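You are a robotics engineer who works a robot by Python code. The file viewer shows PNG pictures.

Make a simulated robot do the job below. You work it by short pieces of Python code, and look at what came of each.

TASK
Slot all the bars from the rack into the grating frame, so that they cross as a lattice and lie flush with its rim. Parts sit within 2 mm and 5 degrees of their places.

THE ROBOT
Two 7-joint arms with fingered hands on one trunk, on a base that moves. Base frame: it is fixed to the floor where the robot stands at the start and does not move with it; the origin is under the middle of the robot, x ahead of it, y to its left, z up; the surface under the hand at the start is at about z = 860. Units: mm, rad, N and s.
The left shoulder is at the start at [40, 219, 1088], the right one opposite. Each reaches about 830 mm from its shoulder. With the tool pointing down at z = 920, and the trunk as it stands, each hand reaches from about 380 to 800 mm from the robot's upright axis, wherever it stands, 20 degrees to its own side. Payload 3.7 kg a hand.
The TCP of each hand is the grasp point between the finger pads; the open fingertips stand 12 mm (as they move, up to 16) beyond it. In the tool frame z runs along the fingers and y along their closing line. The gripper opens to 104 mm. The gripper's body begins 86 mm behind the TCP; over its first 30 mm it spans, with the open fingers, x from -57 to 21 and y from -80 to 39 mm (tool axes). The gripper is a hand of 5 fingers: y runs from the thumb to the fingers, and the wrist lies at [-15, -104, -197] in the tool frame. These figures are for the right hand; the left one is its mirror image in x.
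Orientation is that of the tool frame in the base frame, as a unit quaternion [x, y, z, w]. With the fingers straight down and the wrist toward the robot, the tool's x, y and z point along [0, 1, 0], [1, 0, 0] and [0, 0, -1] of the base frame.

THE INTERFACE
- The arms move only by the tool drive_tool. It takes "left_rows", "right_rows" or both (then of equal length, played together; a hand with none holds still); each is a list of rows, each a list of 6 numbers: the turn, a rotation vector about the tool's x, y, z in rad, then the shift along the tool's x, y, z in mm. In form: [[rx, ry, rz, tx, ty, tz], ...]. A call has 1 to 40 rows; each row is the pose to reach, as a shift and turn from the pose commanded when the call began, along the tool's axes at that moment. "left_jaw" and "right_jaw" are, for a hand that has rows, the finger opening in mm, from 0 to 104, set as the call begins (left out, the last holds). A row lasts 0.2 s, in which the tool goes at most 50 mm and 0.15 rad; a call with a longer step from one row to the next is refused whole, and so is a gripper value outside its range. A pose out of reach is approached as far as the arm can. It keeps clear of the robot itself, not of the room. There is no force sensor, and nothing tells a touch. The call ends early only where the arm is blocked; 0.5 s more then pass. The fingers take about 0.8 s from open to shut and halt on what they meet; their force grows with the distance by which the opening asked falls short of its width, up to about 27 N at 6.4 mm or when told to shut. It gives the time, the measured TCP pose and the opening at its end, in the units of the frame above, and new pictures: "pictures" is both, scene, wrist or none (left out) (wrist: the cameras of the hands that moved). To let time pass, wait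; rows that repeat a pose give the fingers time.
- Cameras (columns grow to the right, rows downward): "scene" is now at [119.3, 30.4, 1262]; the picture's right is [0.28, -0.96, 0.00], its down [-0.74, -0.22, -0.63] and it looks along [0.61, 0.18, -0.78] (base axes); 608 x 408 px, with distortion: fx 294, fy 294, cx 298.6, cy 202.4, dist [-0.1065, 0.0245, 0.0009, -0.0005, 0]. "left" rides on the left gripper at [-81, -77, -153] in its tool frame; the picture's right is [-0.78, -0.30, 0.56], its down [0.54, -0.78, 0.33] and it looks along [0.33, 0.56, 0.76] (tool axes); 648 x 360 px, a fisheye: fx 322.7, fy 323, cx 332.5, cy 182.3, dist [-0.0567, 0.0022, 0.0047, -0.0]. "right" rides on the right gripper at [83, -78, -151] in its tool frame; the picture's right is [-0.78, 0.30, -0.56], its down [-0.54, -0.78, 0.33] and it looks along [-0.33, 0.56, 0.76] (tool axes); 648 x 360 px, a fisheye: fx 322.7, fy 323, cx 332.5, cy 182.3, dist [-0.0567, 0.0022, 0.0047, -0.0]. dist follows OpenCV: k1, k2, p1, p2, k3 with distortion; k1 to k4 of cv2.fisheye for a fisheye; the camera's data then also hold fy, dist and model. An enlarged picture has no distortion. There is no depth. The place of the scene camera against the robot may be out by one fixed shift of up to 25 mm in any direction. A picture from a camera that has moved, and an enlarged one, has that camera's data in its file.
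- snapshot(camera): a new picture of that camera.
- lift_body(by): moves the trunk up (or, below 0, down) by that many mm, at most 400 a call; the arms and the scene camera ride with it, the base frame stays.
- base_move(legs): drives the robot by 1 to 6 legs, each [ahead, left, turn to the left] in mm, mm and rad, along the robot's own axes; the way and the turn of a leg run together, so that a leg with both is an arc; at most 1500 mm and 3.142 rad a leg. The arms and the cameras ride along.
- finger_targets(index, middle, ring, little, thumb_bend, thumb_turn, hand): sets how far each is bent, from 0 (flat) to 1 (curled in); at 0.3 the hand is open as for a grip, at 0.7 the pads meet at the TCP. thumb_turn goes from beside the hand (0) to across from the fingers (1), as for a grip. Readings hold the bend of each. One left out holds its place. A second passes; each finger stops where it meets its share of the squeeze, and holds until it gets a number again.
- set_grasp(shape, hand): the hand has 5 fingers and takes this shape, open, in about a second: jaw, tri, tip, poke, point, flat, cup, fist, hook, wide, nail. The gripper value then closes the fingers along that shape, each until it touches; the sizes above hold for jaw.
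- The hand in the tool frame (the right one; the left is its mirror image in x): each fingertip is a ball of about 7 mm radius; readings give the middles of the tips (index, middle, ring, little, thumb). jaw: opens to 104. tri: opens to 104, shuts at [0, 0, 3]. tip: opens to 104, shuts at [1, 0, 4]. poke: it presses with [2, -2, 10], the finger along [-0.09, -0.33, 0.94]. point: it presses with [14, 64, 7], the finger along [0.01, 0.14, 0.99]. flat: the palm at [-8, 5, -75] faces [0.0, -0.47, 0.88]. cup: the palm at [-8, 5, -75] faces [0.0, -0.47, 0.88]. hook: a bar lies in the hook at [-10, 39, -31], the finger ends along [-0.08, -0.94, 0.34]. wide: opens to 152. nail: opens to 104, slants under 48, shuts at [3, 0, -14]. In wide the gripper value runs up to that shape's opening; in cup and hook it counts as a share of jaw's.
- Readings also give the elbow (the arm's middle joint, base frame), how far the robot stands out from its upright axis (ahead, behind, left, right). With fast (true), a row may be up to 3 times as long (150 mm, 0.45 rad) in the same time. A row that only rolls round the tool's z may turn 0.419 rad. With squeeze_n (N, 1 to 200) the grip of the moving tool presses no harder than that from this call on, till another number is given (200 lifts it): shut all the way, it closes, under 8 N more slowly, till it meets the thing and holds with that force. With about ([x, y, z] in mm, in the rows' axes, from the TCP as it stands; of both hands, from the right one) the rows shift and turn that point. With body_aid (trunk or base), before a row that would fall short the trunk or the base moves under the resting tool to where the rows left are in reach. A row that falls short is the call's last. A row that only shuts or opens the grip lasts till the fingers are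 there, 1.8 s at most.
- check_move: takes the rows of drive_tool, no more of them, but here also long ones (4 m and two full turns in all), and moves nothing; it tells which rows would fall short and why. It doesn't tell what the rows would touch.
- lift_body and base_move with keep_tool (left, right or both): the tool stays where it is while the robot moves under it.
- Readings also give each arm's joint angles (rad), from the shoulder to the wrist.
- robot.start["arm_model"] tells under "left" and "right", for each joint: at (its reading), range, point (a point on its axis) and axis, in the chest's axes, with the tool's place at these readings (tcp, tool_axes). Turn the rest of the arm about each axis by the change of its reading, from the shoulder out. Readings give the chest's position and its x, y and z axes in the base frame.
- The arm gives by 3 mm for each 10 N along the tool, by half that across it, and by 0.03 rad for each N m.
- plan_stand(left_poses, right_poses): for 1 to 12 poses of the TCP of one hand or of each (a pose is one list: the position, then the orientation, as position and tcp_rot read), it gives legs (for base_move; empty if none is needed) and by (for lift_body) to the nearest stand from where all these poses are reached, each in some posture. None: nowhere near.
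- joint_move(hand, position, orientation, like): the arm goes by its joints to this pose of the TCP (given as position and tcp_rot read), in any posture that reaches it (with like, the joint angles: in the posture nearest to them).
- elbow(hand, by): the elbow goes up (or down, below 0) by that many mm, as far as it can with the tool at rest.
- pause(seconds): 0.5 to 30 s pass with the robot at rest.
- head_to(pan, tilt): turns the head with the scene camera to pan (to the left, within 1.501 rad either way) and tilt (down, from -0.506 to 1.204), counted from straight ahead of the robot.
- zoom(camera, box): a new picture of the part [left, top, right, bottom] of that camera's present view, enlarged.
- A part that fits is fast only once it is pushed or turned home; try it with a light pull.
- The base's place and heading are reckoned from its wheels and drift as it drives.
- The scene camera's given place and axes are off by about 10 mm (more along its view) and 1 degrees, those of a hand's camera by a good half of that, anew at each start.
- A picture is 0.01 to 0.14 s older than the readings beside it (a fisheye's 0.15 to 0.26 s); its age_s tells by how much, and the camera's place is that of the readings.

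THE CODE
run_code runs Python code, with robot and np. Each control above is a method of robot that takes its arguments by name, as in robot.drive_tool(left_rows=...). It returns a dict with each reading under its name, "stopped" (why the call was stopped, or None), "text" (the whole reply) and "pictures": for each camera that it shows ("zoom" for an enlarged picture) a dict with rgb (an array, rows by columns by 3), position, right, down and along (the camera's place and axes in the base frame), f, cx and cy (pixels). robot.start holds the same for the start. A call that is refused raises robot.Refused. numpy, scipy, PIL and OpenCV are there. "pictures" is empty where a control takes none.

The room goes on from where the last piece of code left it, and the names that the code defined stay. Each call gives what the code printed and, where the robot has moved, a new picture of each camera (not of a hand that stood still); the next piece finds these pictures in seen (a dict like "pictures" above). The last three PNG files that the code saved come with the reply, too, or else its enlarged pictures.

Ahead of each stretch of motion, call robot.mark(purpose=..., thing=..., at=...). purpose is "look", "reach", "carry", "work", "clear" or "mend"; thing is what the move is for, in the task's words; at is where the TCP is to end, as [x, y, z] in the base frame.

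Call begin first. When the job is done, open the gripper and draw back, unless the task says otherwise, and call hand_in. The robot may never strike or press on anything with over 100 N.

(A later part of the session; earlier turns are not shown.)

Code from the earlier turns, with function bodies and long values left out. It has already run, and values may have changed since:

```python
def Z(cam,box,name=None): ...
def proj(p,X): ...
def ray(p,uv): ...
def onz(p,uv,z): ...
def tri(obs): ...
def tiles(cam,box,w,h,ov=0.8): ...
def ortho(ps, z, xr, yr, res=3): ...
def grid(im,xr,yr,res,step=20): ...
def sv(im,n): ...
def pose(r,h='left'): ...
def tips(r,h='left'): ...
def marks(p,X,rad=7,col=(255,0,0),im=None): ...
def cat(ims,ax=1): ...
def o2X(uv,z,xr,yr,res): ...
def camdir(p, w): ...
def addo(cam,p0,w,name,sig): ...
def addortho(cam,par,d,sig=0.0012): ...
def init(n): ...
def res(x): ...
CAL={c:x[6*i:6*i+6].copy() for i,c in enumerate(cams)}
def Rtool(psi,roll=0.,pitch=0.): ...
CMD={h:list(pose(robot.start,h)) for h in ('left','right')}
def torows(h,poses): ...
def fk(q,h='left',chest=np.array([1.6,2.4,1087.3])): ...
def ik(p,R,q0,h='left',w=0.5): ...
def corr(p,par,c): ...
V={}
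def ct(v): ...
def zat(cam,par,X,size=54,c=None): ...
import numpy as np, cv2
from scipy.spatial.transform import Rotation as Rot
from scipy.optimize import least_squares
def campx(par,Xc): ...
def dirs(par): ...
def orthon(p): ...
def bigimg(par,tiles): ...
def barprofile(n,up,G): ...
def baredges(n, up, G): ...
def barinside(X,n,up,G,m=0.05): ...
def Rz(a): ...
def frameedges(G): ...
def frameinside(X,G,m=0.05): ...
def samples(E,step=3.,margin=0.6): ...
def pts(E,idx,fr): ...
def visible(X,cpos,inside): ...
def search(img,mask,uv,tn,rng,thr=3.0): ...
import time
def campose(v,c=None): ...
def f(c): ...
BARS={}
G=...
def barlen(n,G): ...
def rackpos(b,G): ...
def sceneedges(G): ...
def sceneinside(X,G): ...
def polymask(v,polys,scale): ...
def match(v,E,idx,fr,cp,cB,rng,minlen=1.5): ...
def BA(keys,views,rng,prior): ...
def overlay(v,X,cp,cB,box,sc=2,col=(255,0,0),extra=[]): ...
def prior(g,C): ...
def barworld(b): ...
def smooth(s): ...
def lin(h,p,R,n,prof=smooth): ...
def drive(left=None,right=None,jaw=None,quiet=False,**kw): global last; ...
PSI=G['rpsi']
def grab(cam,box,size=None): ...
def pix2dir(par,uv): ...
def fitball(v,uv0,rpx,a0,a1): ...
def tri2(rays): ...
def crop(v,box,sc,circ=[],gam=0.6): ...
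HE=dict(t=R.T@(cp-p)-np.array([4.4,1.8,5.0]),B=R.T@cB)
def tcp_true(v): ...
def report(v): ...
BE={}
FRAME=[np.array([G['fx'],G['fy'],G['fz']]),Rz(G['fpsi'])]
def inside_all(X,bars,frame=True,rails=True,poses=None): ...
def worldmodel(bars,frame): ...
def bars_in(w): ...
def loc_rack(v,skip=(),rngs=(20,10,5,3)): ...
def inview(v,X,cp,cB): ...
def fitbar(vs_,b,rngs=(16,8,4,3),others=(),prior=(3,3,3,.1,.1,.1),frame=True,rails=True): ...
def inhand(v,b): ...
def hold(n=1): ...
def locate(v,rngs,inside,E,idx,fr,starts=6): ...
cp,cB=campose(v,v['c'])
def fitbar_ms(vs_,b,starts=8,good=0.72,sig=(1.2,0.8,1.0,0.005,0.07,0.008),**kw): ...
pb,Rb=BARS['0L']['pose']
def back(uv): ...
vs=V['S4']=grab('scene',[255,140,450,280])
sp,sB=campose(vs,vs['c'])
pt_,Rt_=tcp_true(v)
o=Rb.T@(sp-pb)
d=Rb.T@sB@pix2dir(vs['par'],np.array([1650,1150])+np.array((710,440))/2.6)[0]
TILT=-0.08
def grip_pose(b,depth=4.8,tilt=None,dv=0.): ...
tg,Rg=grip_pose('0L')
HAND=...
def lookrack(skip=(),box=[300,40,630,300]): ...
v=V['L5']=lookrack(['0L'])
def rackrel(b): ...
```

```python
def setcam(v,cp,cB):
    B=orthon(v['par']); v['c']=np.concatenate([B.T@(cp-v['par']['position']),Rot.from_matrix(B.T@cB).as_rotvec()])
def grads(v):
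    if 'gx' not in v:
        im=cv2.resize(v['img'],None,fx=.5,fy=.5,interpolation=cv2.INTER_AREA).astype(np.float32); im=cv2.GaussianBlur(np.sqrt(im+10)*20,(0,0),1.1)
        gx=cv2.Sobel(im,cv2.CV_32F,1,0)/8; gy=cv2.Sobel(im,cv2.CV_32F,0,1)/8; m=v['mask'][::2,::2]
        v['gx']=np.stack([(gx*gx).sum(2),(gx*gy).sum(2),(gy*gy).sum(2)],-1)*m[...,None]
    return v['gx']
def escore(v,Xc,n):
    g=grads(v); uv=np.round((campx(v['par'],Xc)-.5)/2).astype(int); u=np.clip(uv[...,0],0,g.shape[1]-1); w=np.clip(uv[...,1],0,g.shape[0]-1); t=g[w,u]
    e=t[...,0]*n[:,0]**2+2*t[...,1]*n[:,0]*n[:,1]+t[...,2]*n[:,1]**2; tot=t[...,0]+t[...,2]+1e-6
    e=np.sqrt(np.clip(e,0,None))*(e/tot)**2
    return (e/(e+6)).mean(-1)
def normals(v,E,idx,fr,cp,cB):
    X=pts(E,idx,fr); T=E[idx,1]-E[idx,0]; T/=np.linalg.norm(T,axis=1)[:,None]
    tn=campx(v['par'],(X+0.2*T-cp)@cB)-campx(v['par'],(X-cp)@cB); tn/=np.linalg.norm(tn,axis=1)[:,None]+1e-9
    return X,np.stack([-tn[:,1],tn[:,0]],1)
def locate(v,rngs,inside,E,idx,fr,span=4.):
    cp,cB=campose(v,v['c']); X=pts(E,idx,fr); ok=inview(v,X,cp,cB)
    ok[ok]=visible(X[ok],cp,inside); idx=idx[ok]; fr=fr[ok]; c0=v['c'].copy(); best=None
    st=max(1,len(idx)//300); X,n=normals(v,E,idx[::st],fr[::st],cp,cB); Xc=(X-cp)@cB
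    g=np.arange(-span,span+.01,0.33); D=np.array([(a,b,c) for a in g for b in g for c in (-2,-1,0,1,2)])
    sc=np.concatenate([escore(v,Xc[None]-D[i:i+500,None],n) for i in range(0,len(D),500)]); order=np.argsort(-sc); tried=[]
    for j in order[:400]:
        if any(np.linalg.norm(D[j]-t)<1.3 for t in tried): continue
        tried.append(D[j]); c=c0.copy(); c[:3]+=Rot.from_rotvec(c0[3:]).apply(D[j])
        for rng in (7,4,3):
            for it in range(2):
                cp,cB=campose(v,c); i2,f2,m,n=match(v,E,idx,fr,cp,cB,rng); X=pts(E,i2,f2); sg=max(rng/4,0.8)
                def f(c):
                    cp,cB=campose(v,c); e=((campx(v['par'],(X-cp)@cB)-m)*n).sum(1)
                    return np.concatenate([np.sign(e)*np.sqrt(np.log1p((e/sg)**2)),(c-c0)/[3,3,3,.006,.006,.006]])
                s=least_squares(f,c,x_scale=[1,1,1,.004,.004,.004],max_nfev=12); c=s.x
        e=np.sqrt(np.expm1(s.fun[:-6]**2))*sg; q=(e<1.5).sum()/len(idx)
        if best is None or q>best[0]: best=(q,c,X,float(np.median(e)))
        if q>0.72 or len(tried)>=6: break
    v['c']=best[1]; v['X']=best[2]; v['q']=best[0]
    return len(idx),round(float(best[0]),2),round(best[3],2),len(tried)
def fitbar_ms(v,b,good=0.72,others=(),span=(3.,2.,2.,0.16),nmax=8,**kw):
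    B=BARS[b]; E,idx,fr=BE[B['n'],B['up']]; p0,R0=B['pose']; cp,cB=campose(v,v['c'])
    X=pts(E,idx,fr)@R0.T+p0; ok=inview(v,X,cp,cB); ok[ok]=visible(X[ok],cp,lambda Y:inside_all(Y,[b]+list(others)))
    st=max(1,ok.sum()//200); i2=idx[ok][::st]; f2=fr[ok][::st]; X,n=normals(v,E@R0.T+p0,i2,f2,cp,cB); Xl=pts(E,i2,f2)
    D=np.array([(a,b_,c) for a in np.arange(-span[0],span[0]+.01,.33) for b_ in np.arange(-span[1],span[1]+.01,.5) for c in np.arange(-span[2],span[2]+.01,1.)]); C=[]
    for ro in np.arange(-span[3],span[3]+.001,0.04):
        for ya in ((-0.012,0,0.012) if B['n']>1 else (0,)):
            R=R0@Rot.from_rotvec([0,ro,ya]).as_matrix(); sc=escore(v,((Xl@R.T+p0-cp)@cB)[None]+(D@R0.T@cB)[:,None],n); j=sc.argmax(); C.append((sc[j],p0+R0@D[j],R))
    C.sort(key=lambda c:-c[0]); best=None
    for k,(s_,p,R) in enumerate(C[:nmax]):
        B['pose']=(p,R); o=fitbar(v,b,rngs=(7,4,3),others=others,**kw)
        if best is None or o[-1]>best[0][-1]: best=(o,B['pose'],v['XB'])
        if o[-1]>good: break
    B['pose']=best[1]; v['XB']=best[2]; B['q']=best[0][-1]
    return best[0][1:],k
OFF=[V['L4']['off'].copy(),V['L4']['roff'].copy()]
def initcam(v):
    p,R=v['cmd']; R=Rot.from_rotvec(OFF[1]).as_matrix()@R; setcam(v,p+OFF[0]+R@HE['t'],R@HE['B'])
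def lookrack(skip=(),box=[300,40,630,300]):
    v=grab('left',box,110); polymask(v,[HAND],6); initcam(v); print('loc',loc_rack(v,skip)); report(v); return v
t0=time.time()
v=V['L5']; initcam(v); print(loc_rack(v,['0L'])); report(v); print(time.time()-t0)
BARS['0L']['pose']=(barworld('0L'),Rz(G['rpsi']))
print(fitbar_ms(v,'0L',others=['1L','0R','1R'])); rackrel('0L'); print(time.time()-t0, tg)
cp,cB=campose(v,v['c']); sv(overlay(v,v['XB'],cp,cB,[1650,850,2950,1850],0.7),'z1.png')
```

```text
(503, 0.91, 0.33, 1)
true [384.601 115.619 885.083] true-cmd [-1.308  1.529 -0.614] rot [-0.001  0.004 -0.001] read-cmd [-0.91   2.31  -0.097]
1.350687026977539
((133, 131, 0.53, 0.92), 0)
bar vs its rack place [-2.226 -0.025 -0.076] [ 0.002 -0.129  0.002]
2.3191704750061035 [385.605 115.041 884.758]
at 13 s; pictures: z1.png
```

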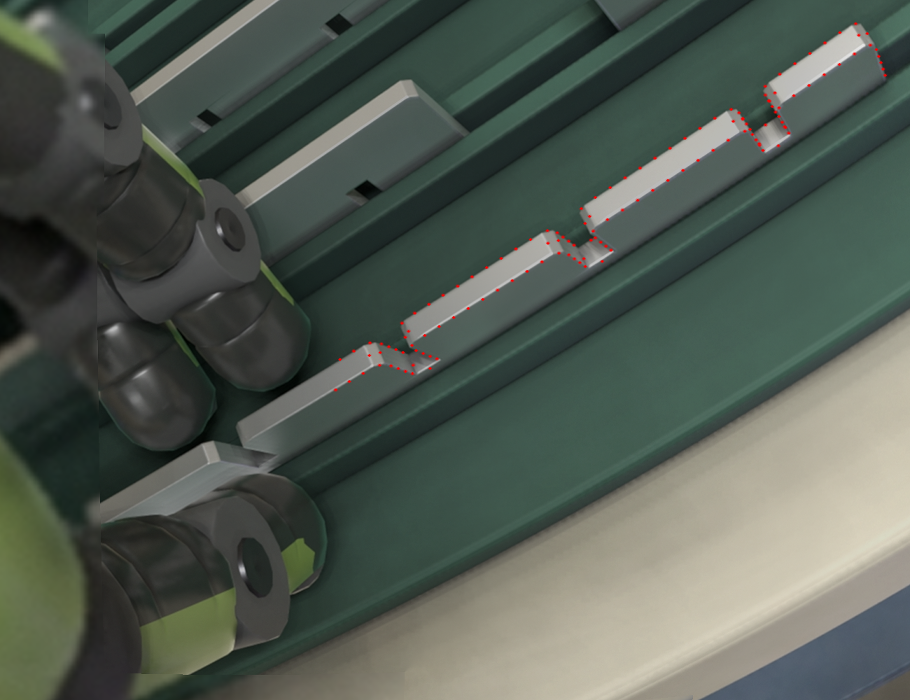

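```python
r=drive(lin('left',tg-v['off'],Rg,2))
v=V['L6']=lookrack(['0L']); print(tcp_true(v)[0]-tg)
r=drive(hold(1),jaw=0)
v=V['L7']=lookrack(['0L'])
BARS['0L']['pose']=(barworld('0L'),Rz(G['rpsi']))
print(fitbar_ms(v,'0L',others=['1L','0R','1R'])); rackrel('0L'); print(inhand(v,'0L'))
sv(crop(v,[1750,1200,2250,1700],1.8),'z1.png')
```

```text
t 13.4 cmd [386.913 113.512 885.372] read-cmd [-2.213 -0.912  0.928] rot [0.    0.005 0.002] gap 10.0 tips [[-8.2, 12.3, 4.4], [9.0, 12.4, 4.6], [-0.2, -12.5, 3.4]] chest [1.9, -0.6, 1092.0]
loc (503, 0.88, 0.33, 1)
true [385.838 115.989 884.766] true-cmd [-1.075  2.478 -0.607] rot [-0.001  0.004  0.   ] read-cmd [-2.213 -0.912  0.928]
[0.234 0.949 0.008]
t 14.7 cmd [386.913 113.512 885.372] read-cmd [-2.013 -0.912  0.628] rot [0.    0.005 0.002] gap 1.3 tips [[-7.5, 5.5, 4.4], [8.3, 5.8, 2.5], [-0.1, -7.1, 1.2]] chest [2.1, -0.6, 1092.0]
loc (503, 0.87, 0.32, 1)
true [385.857 115.148 884.553] true-cmd [-1.056  1.636 -0.819] rot [-0.001  0.004 -0.   ] read-cmd [-2.013 -0.912  0.628]
((132, 130, 0.38, 0.89), 0)
bar vs its rack place [-0.743  0.404  0.702] [-0.005 -0.003  0.002]
(array([ 0.267, -0.533, -2.365]), array([[ 0.002,  1.   ,  0.003],
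       [ 0.997, -0.002,  0.073],
       [ 0.073,  0.003, -0.997]]))
at 15 s; pictures: scene, left, z1.png
```

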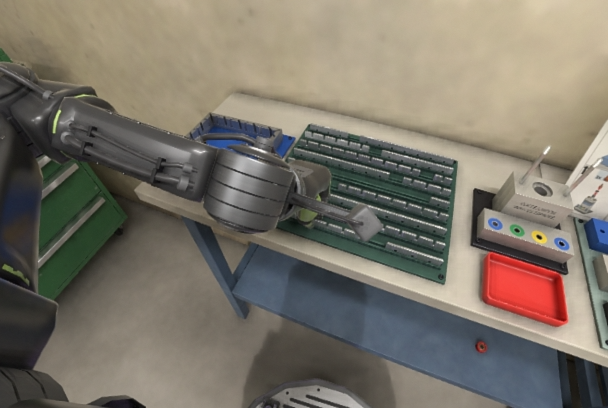

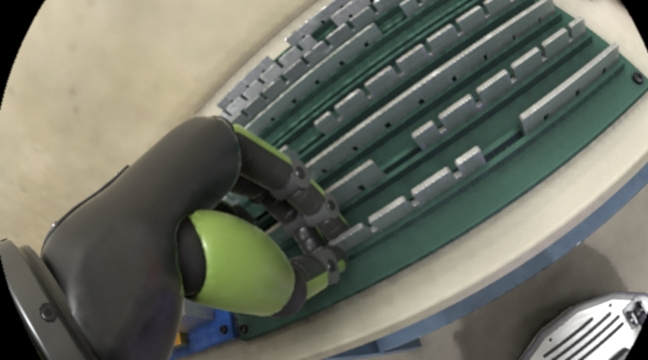

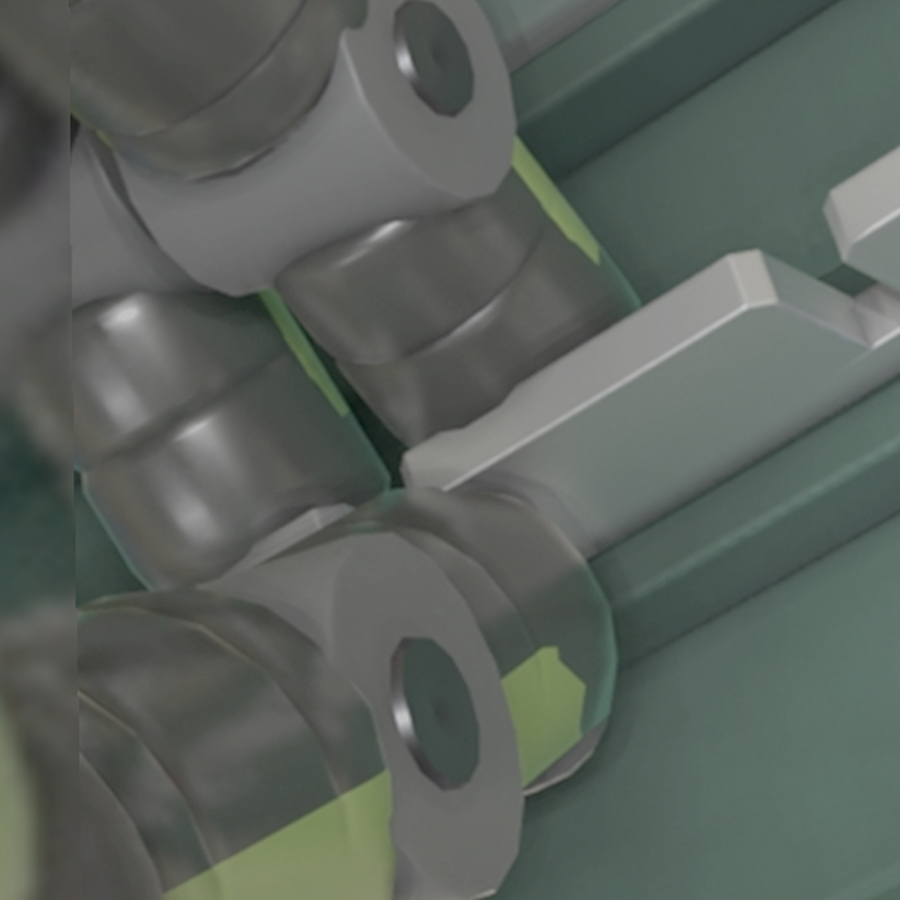

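```python
def slotpose(up,k):
    R=FRAME[1]@Rz(-np.pi/4 if up else np.pi/4); return FRAME[0]+R@np.array([k*G['p'],0,0]),R
def ss(t,a,b): return smooth(np.clip((t-a)/(b-a),0,1))
def arc(p,R,ztop,nup=4,nd=3,lead=2.2,trail=1.2,vmax=44,extra=0):
    p0,R0=CMD['left']; p=np.array(p,float); rv=Rot.from_matrix(R0.T@R).as_rotvec()
    nh=max(np.linalg.norm((p-p0)[:2])*1.5/vmax,np.linalg.norm(rv)*1.5/0.135,3)+extra
    N=int(np.ceil(lead+nh+trail)); out=[]
    for i in range(1,N+1):
        s=ss(i,lead,N-trail); q=p0+(p-p0)*s
        q[2]=p0[2]+(ztop-p0[2])*ss(i,0,nup)+(p[2]-ztop)*ss(i,N-nd,N)
        out.append((q,R0@Rot.from_rotvec(rv*s).as_matrix()))
    return out
def cmd_for(pb,Rb,ih,off):
    # command that puts the held bar at (pb,Rb)
    R=Rb@ih[1].T; p=pb-R@ih[0]
    return p-off[0],Rot.from_rotvec(-off[1]).as_matrix()@R
def relslot(b,k=None):
    B=BARS[b]; k=B['k'] if k is None else k; ps,Rs=slotpose(B['up'],k); pb,Rb=B['pose']; L=barlen(B['n'],G)/2
    e=[Rs.T@(pb+Rb@np.array([0,y,-G['H']])-ps) for y in (-L,L)]; e[0][1]+=L; e[1][1]-=L
    rv=Rot.from_matrix(Rs.T@Rb).as_rotvec()
    print(b,'slot',k,'bottom ends (across,along,over rim)',e[0].round(2),e[1].round(2),'pitch,roll,yaw',rv.round(4)); return e,rv
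def loc_frame(v,skip=()):
    bs=[b for b in bars_in('frame') if b not in skip]; E,i,f=worldmodel(bs,True)
    return locate(v,None,lambda Y:inside_all(Y,bars_in('frame')+bars_in('hand')),E,i,f)
def predbar(v,b):
    p,R=tcp_true(v); ih=BARS[b]['ih']; BARS[b]['pose']=(p+R@ih[0],R@ih[1])
def lookframe(b,box=[250,30,600,358],save='z1.png',held=True,**kw):
    v=grab('left',box,105); polymask(v,[HAND],6); initcam(v)
    if held: predbar(v,b)
    print('loc',loc_frame(v,[b])); report(v)
    if held: predbar(v,b)
    print('bar',fitbar_ms(v,b,others=[o for o in bars_in('frame') if o!=b],**kw)); relslot(b)
    if held:
        BARS[b]['ih']=inhand(v,b); ih=BARS[b]['ih']; print('in hand',ih[0],Rot.from_matrix(np.array([[0,1,0],[1,0,0],[0,0,-1.]])@ih[1]).as_rotvec().round(4))
    if v['q']>0.6: OFF[0]=v['off'].copy(); OFF[1]=v['roff'].copy()
    cp,cB=campose(v,v['c']); uv=campx(v['par'],(np.concatenate([v['XB'],v['X']])-cp)@cB); lo=uv.min(0)-60; hi=uv.max(0)+60
    if save: sv(overlay(v,v['XB'],cp,cB,[lo[0],lo[1],hi[0],hi[1]],min(1.2,1100/max(hi-lo)),extra=[(v['X'],(255,255,0))]),save)
    return v
b='0L'; B=BARS[b]; B['ih']=inhand(V['L7'],b); B['where']='hand'; B['k']=1
OFF=[V['L7']['off'].copy(),V['L7']['roff'].copy()]
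ps,Rs=slotpose(True,1)
p,R=cmd_for(ps+Rs@np.array([1.0,0,G['H']+6]),Rs,B['ih'],OFF)
path=arc(p,R,p[2]+18,nup=5,lead=2.6); print(np.array([q for q,_ in path]).round(1))
print(robot.check_move(left_rows=torows('left',path))['text'])
robot.mark(purpose='carry',thing='top-notched bar to its slot in the frame',at=list(map(float,p)))
r=drive(path)
v=V['F1']=lookframe(b)
```

```text
[[386.9 113.5 890.9]
 [386.9 113.5 904.1]
 [387.6 114.6 919.8]
 [395.2 125.5 933. ]
 [409.2 145.9 938.5]
 [427.7 172.8 938.5]
 [448.6 203.3 938.5]
 [470.  234.3 938.5]
 [489.7 263.  938.5]
 [505.8 286.3 938.5]
 [516.2 301.4 933.8]
 [519.  305.5 925.2]
 [519.  305.5 920.5]]
every row is in reach
left fingertips at the last pose, as now bent (base frame): [[517.0, 296.0, 917.0], [529.0, 306.0, 918.0], [530.0, 329.0, 980.0], [539.0, 338.0, 986.0], [515.0, 311.0, 918.0]]
t 17.7 cmd [518.986 305.503 920.489] read-cmd [0.314 1.097 0.011] rot [-0.002 -0.001  0.001] gap 1.0 tips [[-7.5, 5.5, 4.4], [8.1, 5.4, 3.4], [-0.1, -7.1, 1.2]] chest [2.3, -1.4, 1097.9]
loc (603, 0.87, 0.29, 1)
true [517.587 308.178 921.393] true-cmd [-1.399  2.675  0.904] rot [-0.006  0.001  0.002] read-cmd [0.314 1.097 0.011]
bar ((177, 174, 0.41, 0.94), 0)
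0L slot 1 bottom ends (across,along,over rim) [0.86 0.13 9.12] [-1.13  0.09  5.48] pitch,roll,yaw [-0.019 -0.008  0.011]
in hand [ 0.376 -0.821 -1.961] [-0.022  0.071  0.011]
at 18 s; pictures: scene, left, z1.png
```

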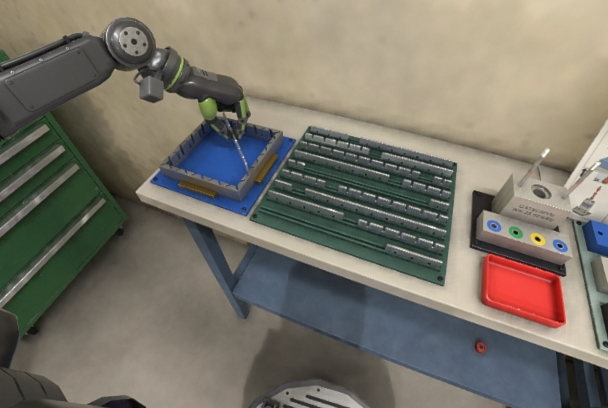

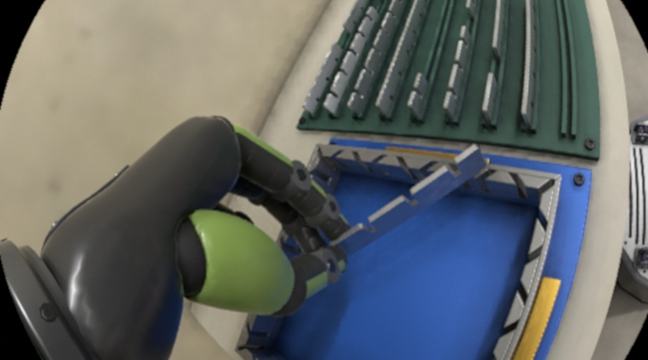

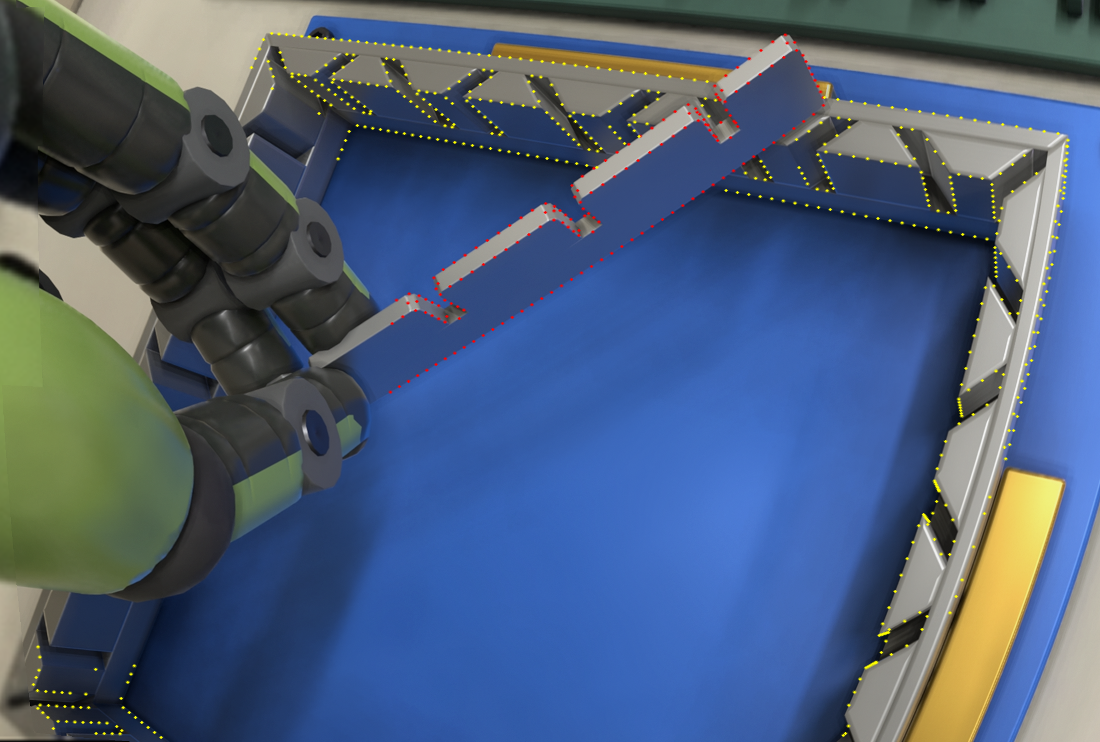

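```python
def lookscene(b=None,box=[155,100,290,205],polys=[],save='z2.png',fit=True,**kw):
    vs=grab('scene',box); polymask(vs,polys,6); print('scene loc',loc_frame(vs,[b]))
    if vs['q']>0.6: CAL['scene']=vs['c'].copy()
    vs['XB']=np.zeros((0,3))
    if b and fit: print('bar',fitbar_ms(vs,b,others=[o for o in bars_in('frame') if o!=b],**kw)); relslot(b)
    cp,cB=campose(vs,vs['c']); uv=campx(vs['par'],(vs['X']-cp)@cB); lo=uv.min(0)-40; hi=uv.max(0)+40
    if save: sv(overlay(vs,vs['XB'],cp,cB,[lo[0],lo[1]-40,hi[0],hi[1]],1.7),save)
    return vs
CAL['scene']=V['S4']['c'].copy()
keep=BARS[b]['pose']
vs=lookscene(b,polys=[[(197,90),(252,90),(252,122),(243,140),(222,140),(197,118)]],span=(1,1,1,0.04))
BARS[b]['pose']=keep
print(fitbar([V['F1'],vs],b,rngs=(4,3))); relslot(b)
```

```text
scene loc (981, 0.97, 0.22, 1)
bar ((166, 161, 0.16, 0.9), 0)
0L slot 1 bottom ends (across,along,over rim) [1.16 1.56 6.1 ] [-1.01  1.52  3.12] pitch,roll,yaw [-0.016 -0.002  0.012]
(array([-0.097, -0.021,  0.179,  0.002,  0.   ,  0.001]), 342, 327, 0.33, 0.91)
0L slot 1 bottom ends (across,along,over rim) [0.85 0.15 9.13] [-1.34  0.11  5.82] pitch,roll,yaw [-0.018 -0.008  0.012]
at 18 s; pictures: z2.png
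```

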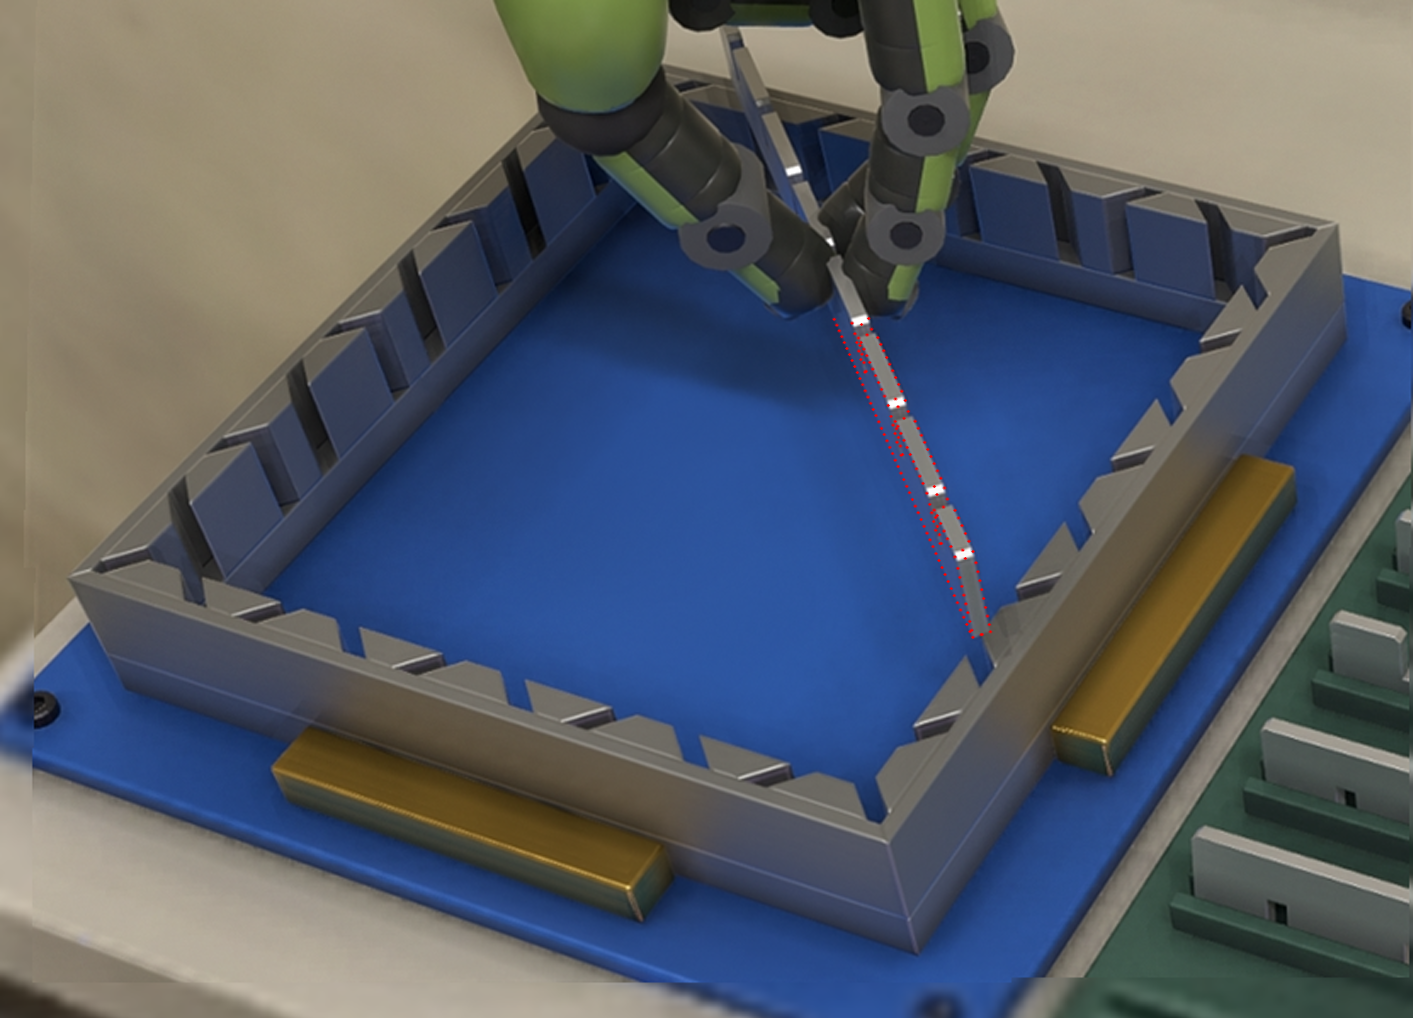

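```python
B['ih']=inhand(V['F1'],b)
def barcmd(b,across=0.,along=0.,over=1.,roll=0.,pitch=0.,yaw=0.):
    # bar's bottom middle at (across, along, over) in the slot's axes
    B=BARS[b]; ps,Rs=slotpose(B['up'],B['k']); Rb=Rs@Rot.from_rotvec([pitch,roll,yaw]).as_matrix()
    return cmd_for(ps+Rs@np.array([across,along,over])+Rb@np.array([0,0,G['H']]),Rb,B['ih'],OFF)
p,R=barcmd(b,0,0,1.2)
r=drive(lin('left',p,R,3))
v=V['F2']=lookframe(b,span=(1.5,1,1,0.04))
```

```text
t 18.7 cmd [518.869 304.929 914.202] read-cmd [ 0.131 -0.029  0.298] rot [-0.     0.005 -0.004] gap 1.0 tips [[-7.5, 5.5, 4.4], [8.1, 5.4, 3.4], [-0.1, -7.1, 1.2]] chest [2.2, -1.3, 1097.9]
loc (593, 0.86, 0.28, 1)
true [517.503 306.906 913.744] true-cmd [-1.366  1.977 -0.458] rot [-0.012  0.004  0.007] read-cmd [ 0.131 -0.029  0.298]
bar ((176, 170, 0.41, 0.94), 0)
0L slot 1 bottom ends (across,along,over rim) [ 1.1  -0.54  0.36] [ 0.48 -0.55 -1.37] pitch,roll,yaw [-0.009 -0.002  0.003]
in hand [ 0.393 -0.743 -1.797] [-0.023  0.072  0.011]
at 19 s; pictures: scene, left, z1.png
```

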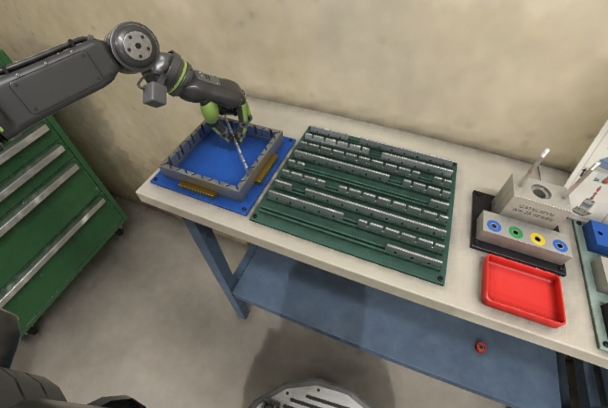

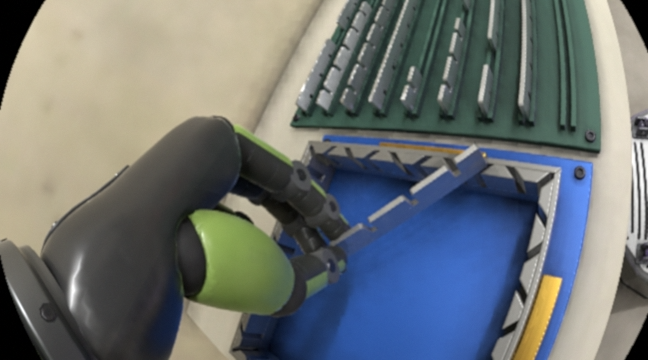

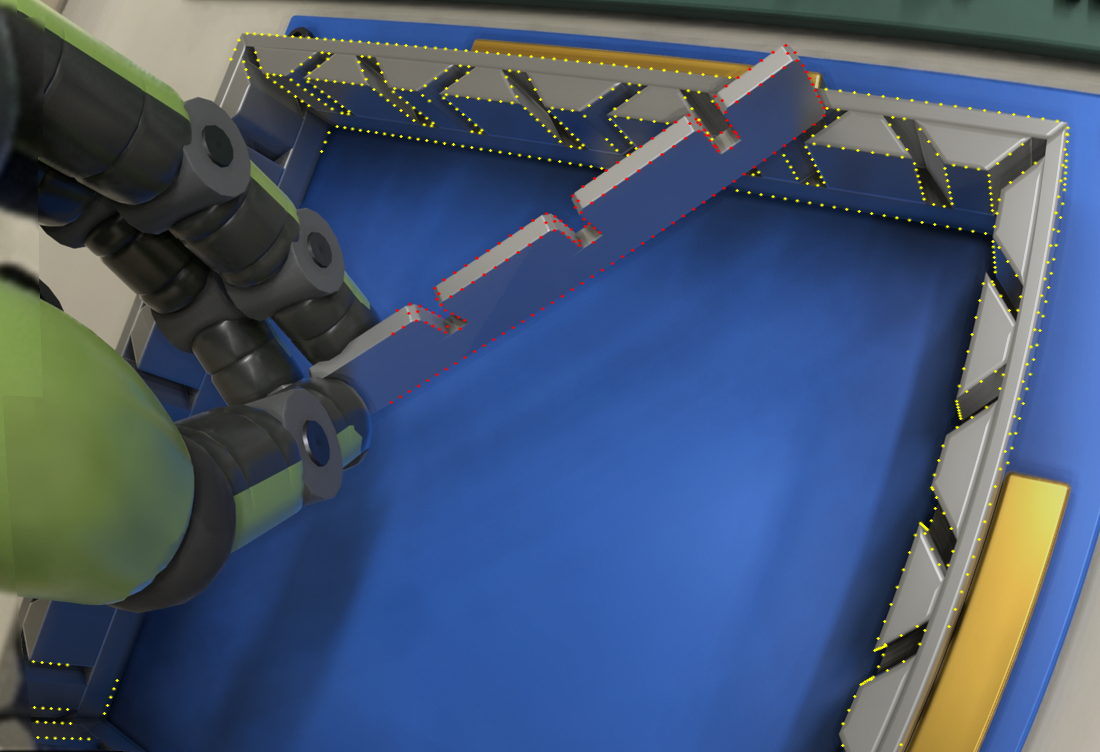

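```python
def nudge(b,steps,**kw):
    # steps: (across, along, up[, pitch, roll, yaw]) from the present command, in the slot's axes
    B=BARS[b]; ps,Rs=slotpose(B['up'],B['k']); p0,R0=CMD['left']; out=[]
    for s in steps:
        s=list(s)+[0]*(6-len(s)); out.append((p0+Rs@np.array(s[:3],float),Rs@Rot.from_rotvec(s[3:]).as_matrix()@Rs.T@R0))
    return out
r=drive(nudge(b,[(-0.5,0.3,-0.6,0.003),(-1.3,0.5,-1.4,0.006),(-1.6,0.5,-2.2,0.006),(-1.0,0.5,-3.2,0.006)]))
v=V['F3']=lookframe(b,span=(1.5,1,1,0.08))
```

```text
t 19.6 cmd [518.632 306.021 911.002] read-cmd [-0.232  0.479 -0.302] rot [ 0.001  0.003 -0.004] gap 1.0 tips [[-7.5, 5.5, 4.4], [8.1, 5.4, 3.4], [-0.1, -7.1, 1.2]] chest [2.3, -1.5, 1097.9]
loc (586, 0.89, 0.27, 1)
true [517.819 308.729 911.308] true-cmd [-0.813  2.707  0.306] rot [-0.005  0.005 -0.003] read-cmd [-0.232  0.479 -0.302]
bar ((176, 170, 0.43, 0.94), 0)
0L slot 1 bottom ends (across,along,over rim) [-0.49  0.97 -2.88] [-0.14  0.97 -2.88] pitch,roll,yaw [-0.    -0.006 -0.002]
in hand [ 0.346 -0.711 -1.843] [-0.023  0.062  0.015]
at 20 s; pictures: scene, z1.png
```

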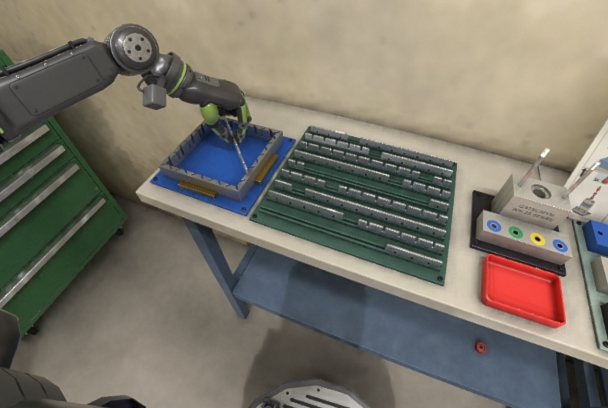

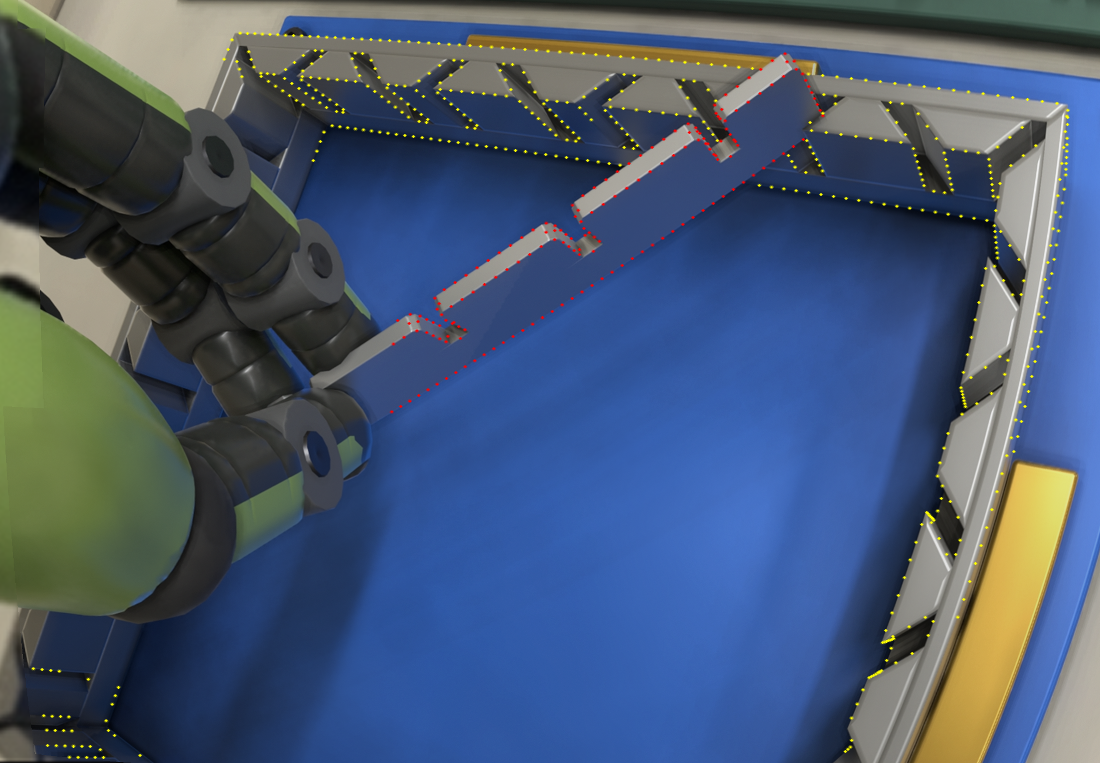

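```python
r=drive(nudge(b,[(0.2,-0.5,-2.5),(0.3,-0.8,-7.8),(0.3,-0.8,-13),(0.3,-0.8,-15.4)]))
v=V['F4']=lookframe(b,span=(1.5,1,1,0.08))
```

```text
t 21.3 cmd [518.196 305.286 895.602] read-cmd [-0.096  0.414 -1.602] rot [ 0.001  0.003 -0.004] gap 1.0 tips [[-7.7, 6.1, 3.7], [8.3, 5.1, 2.3], [-0.1, -7.1, 1.2]] chest [2.3, -1.4, 1097.9]
loc (556, 0.89, 0.36, 1)
true [517.161 307.767 894.027] true-cmd [-1.035  2.48  -1.575] rot [-0.006  0.005 -0.003] read-cmd [-0.096  0.414 -1.602]
bar ((168, 167, 0.29, 0.96), 0)
0L slot 1 bottom ends (across,along,over rim) [ -0.24  -0.53 -20.06] [ -0.5   -0.53 -20.05] pitch,roll,yaw [ 0.    -0.003  0.001]
in hand [-0.04  -1.032 -1.985] [-0.022  0.065  0.019]
at 21 s; pictures: scene, left, z1.png
```

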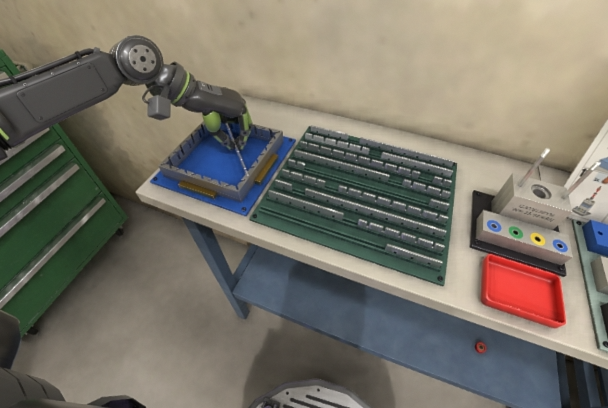

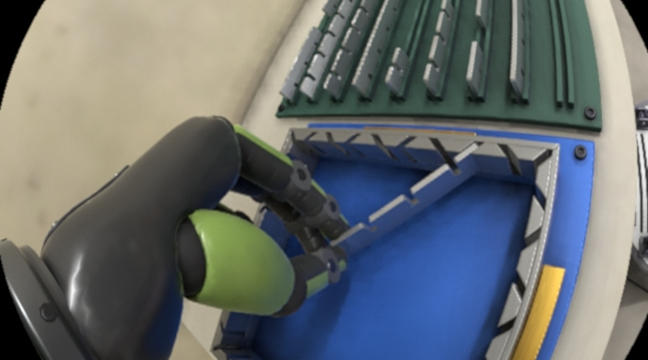

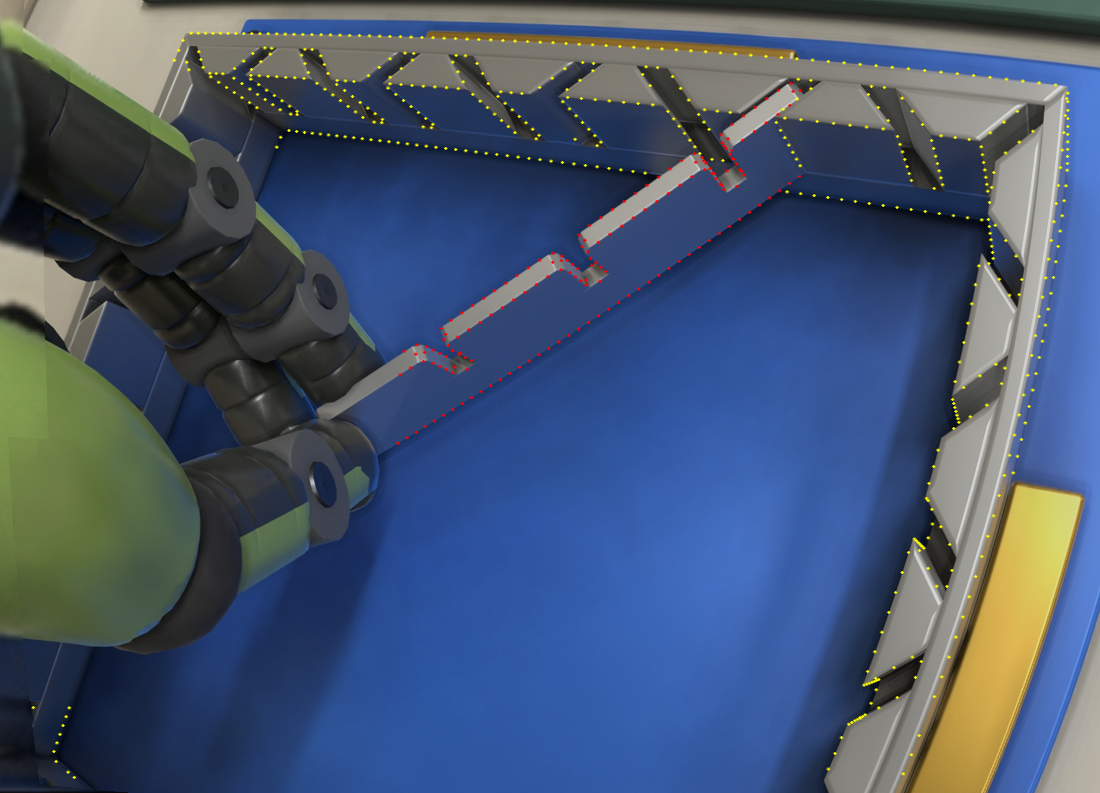

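```python
THUMB=[(0,190),(190,108),(232,110),(240,170),(232,215),(262,228),(296,260),(312,252),(321,247),(328,244),(337,244),(344,247),(348.5,253),(350.5,261),(349,271),(342,276),(341,284),(330,292),(305,318),(285,332),(230,325),(190,312),(190,360),(0,360)]
def with_mask(v,polys,scale=6):
    w=dict(v); w.pop('gx',None); w['mask']=v['mask0']; polymask(w,polys,scale); return w
def lookframe(b,box=[250,30,600,358],save='z1.png',held=True,scene=False,**kw):
    v=grab('left',box,105); v['mask0']=v['mask']; polymask(v,[HAND],6); initcam(v)
    if held: predbar(v,b)
    print('loc',loc_frame(v,[b]),end=' '); report(v)
    if held: predbar(v,b)
    w=with_mask(v,[THUMB]) if held else v; v['w']=w
    print('bar',fitbar_ms(w,b,others=[o for o in bars_in('frame') if o!=b],**kw)); v['XB']=w['XB']; v['rel']=relslot(b)
    if held:
        BARS[b]['ih']=inhand(v,b); ih=BARS[b]['ih']; print('in hand',ih[0],Rot.from_matrix(np.array([[0,1,0],[1,0,0],[0,0,-1.]])@ih[1]).as_rotvec().round(4))
    if v['q']>0.6: OFF[0]=v['off'].copy(); OFF[1]=v['roff'].copy(); HIST.append((v['cmd'][0],v['cmd'][1],v['off'],v['roff']))
    cp,cB=campose(v,v['c']); uv=campx(v['par'],(v['XB']-cp)@cB); lo=uv.min(0)-[260,200]; hi=uv.max(0)+[160,200]
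    if save: sv(overlay(v,v['XB'],cp,cB,[lo[0],lo[1],hi[0],hi[1]],min(1.4,800/max(hi-lo)),extra=[(v['X'],(255,255,0))]),save)
    return v
HIST=[(V[k]['cmd'][0],V[k]['cmd'][1],V[k]['off'],V[k]['roff']) for k in ('L5','L6','L7','F1','F2','F3','F4')]
def offat(p,R):
    w=np.array([np.exp(-0.5*(np.linalg.norm(p-h[0])/110)**2-0.5*(Rot.from_matrix(R@h[1].T).magnitude()/0.45)**2)+1e-4 for h in HIST]); w/=w.sum()
    return [w@np.array([h[2] for h in HIST]),w@np.array([h[3] for h in HIST])]
def release(b,jaw=8,up=24):
    p0,R0=CMD['left']; robot.mark(purpose='clear',thing='bar in the frame',at=list(map(float,p0+[0,0,up])))
    r=drive(hold(1)+lin('left',p0+[0,0,up],R0,3),jaw=jaw); BARS[b]['where']='frame'; return r
def reach(b,depth=4.5,jaw=8,tilt=None,dv=0.):
    tg,Rg=grip_pose(b,depth,tilt,dv); off=offat(tg,Rg); OFF[:]=off; BARS[b]['tg']=(tg,Rg)
    p=tg-off[0]+Rz(PSI)@[0.3,0,0]; R=Rot.from_rotvec(-off[1]).as_matrix()@Rg
    path=arc(p,R,max(CMD['left'][0][2],924),nup=3,nd=5,lead=0,trail=2.8)
    c=robot.check_move(left_rows=torows('left',path))['text']
    assert c.startswith('every row'),c
    robot.mark(purpose='reach',thing=('top' if BARS[b]['up'] else 'bottom')+'-notched bar in the rack',at=list(map(float,p)))
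    r=drive(path,jaw=jaw)
    return checkrack(b)
def checkrack(b,box=[225,20,560,345]):
    tg,Rg=BARS[b]['tg']
    v=grab('left',box,110); v['mask0']=v['mask']; polymask(v,[HAND],6); initcam(v)
    E,i,f=worldmodel(bars_in('rack'),False)
    print('loc',locate(v,None,lambda Y:inside_all(Y,bars_in('rack')),E,i,f),end=' '); report(v)
    if v['q']>0.6: OFF[0]=v['off'].copy(); OFF[1]=v['roff'].copy(); HIST.append((v['cmd'][0],v['cmd'][1],v['off'],v['roff']))
    v['err']=Rz(PSI).T@(tcp_true(v)[0]-tg); print('grip error (across,along,up)',v['err'].round(2))
    sv(crop(v,[1650,1100,2450,1800],0.8),'z2.png'); return v
release('0L')
v=lookframe('0L',held=False,span=(1,1,1,0.04))
v=reach('4L',depth=3.6)
```

```text
t 23.1 cmd [518.196 305.286 919.602] read-cmd [ 0.104  0.814 -0.402] rot [ 0.001  0.003 -0.004] gap 8.3 tips [[-8.3, 11.3, 4.0], [8.5, 10.4, 3.6], [-0.8, -11.2, 3.2]] chest [2.2, -1.4, 1097.9]
loc (628, 0.86, 0.29, 1) true [516.986 307.628 915.656] true-cmd [-1.21   2.341 -3.947] rot [-0.004  0.005 -0.003] read-cmd [ 0.104  0.814 -0.402]
bar ((190, 190, 0.29, 0.97), 0)
0L slot 1 bottom ends (across,along,over rim) [ -0.31  -0.7  -19.89] [ -0.26  -0.7  -20.33] pitch,roll,yaw [-0.002 -0.004 -0.   ]
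t 26.0 cmd [510.811 177.945 886.711] read-cmd [-0.511 -2.445  1.189] rot [ 0.     0.    -0.002] gap 8.9 tips [[-8.3, 11.3, 4.0], [8.5, 10.4, 3.6], [0.5, -12.1, 2.6]] chest [1.3, -1.1, 1095.7]
loc (637, 0.89, 0.36, 1) true [510.241 178.742 888.542] true-cmd [-0.571  0.797  1.831] rot [-0.002 -0.004  0.   ] read-cmd [-0.511 -2.445  1.189]
grip error (across,along,up) [ 1.01 -1.17  2.58]
at 26 s; pictures: scene, left, z1.png, z2.png
```

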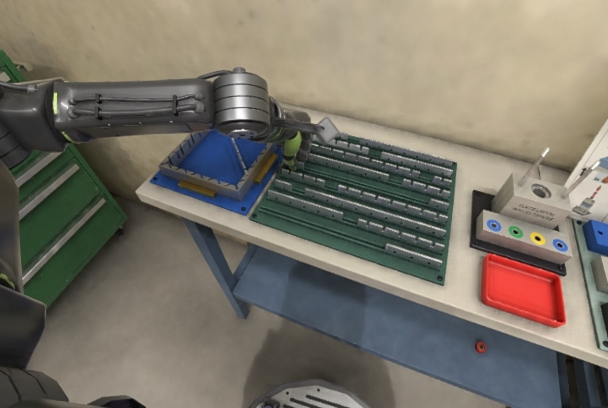

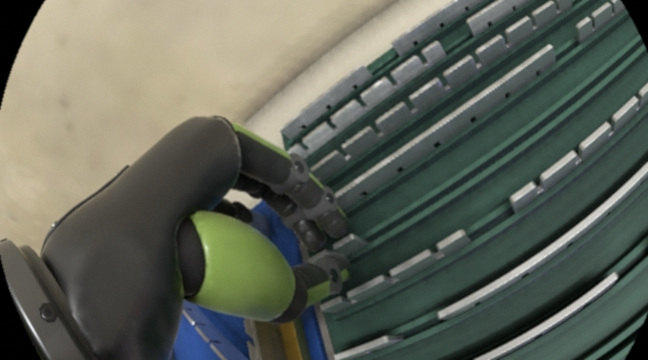

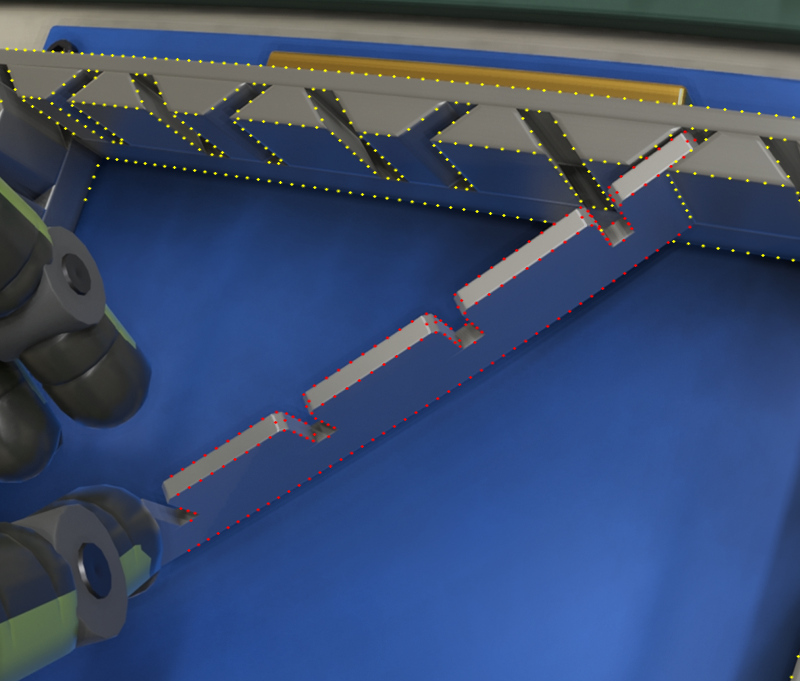

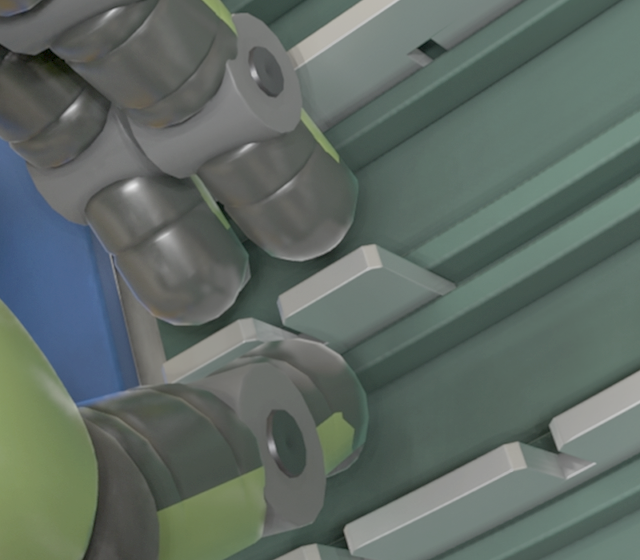

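```python
print(v['par']['age_s'])
s=robot.snapshot(camera='left'); print(s['taken'],s['text'],s['pictures']['left']['age_s'])
v=checkrack('4L'); print(v['par']['age_s'])
```

```text
0.196
 taken 0.196
loc (648, 0.9, 0.37, 1) true [510.239 178.741 888.541] true-cmd [-0.572  0.797  1.83 ] rot [-0.002 -0.004  0.   ] read-cmd [-0.511 -2.445  1.189]
grip error (across,along,up) [ 1.01 -1.17  2.58]
0.196
at 26 s; pictures: z2.png
```

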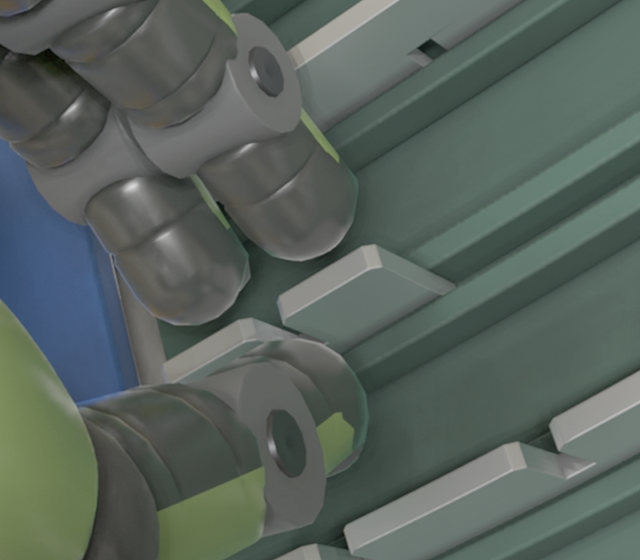

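```python
vs=grab('scene',[255,120,400,230]); polymask(vs,[[(250,100),(345,100),(345,145),(312,150),(302,180),(278,180),(250,150)]],6); print(loc_rack(vs),vs['par']['age_s'])
sp,sB=campose(vs,vs['c']); pt_,Rt_=tcp_true(v); cp,cB=campose(v,v['c'])
uv=campx(vs['par'],(pt_-sp)@sB); print(uv)
x0,y0=int(uv[0]-110),int(uv[1]-130)
sv(crop(vs,[x0,y0,x0+220,y0+220],4),'z1.png'); print(x0,y0)
print([ (k,V[k]['par']['age_s']) for k in V])
```

```text
(728, 0.87, 0.25, 1) 0.027
[1779.523  960.927]
1669 830
[('L0', 0.18), ('R0', 0.235), ('S0', 0.045), ('L1', 0.204), ('L2', 0.182), ('S2', 0.013), ('L3', 0.206), ('L4', 0.21), ('S4', 0.042), ('L5', 0.2), ('L6', 0.203), ('L7', 0.207), ('F1', 0.184), ('F2', 0.204), ('F3', 0.191), ('F4', 0.196)]
at 26 s; pictures: z1.png
```

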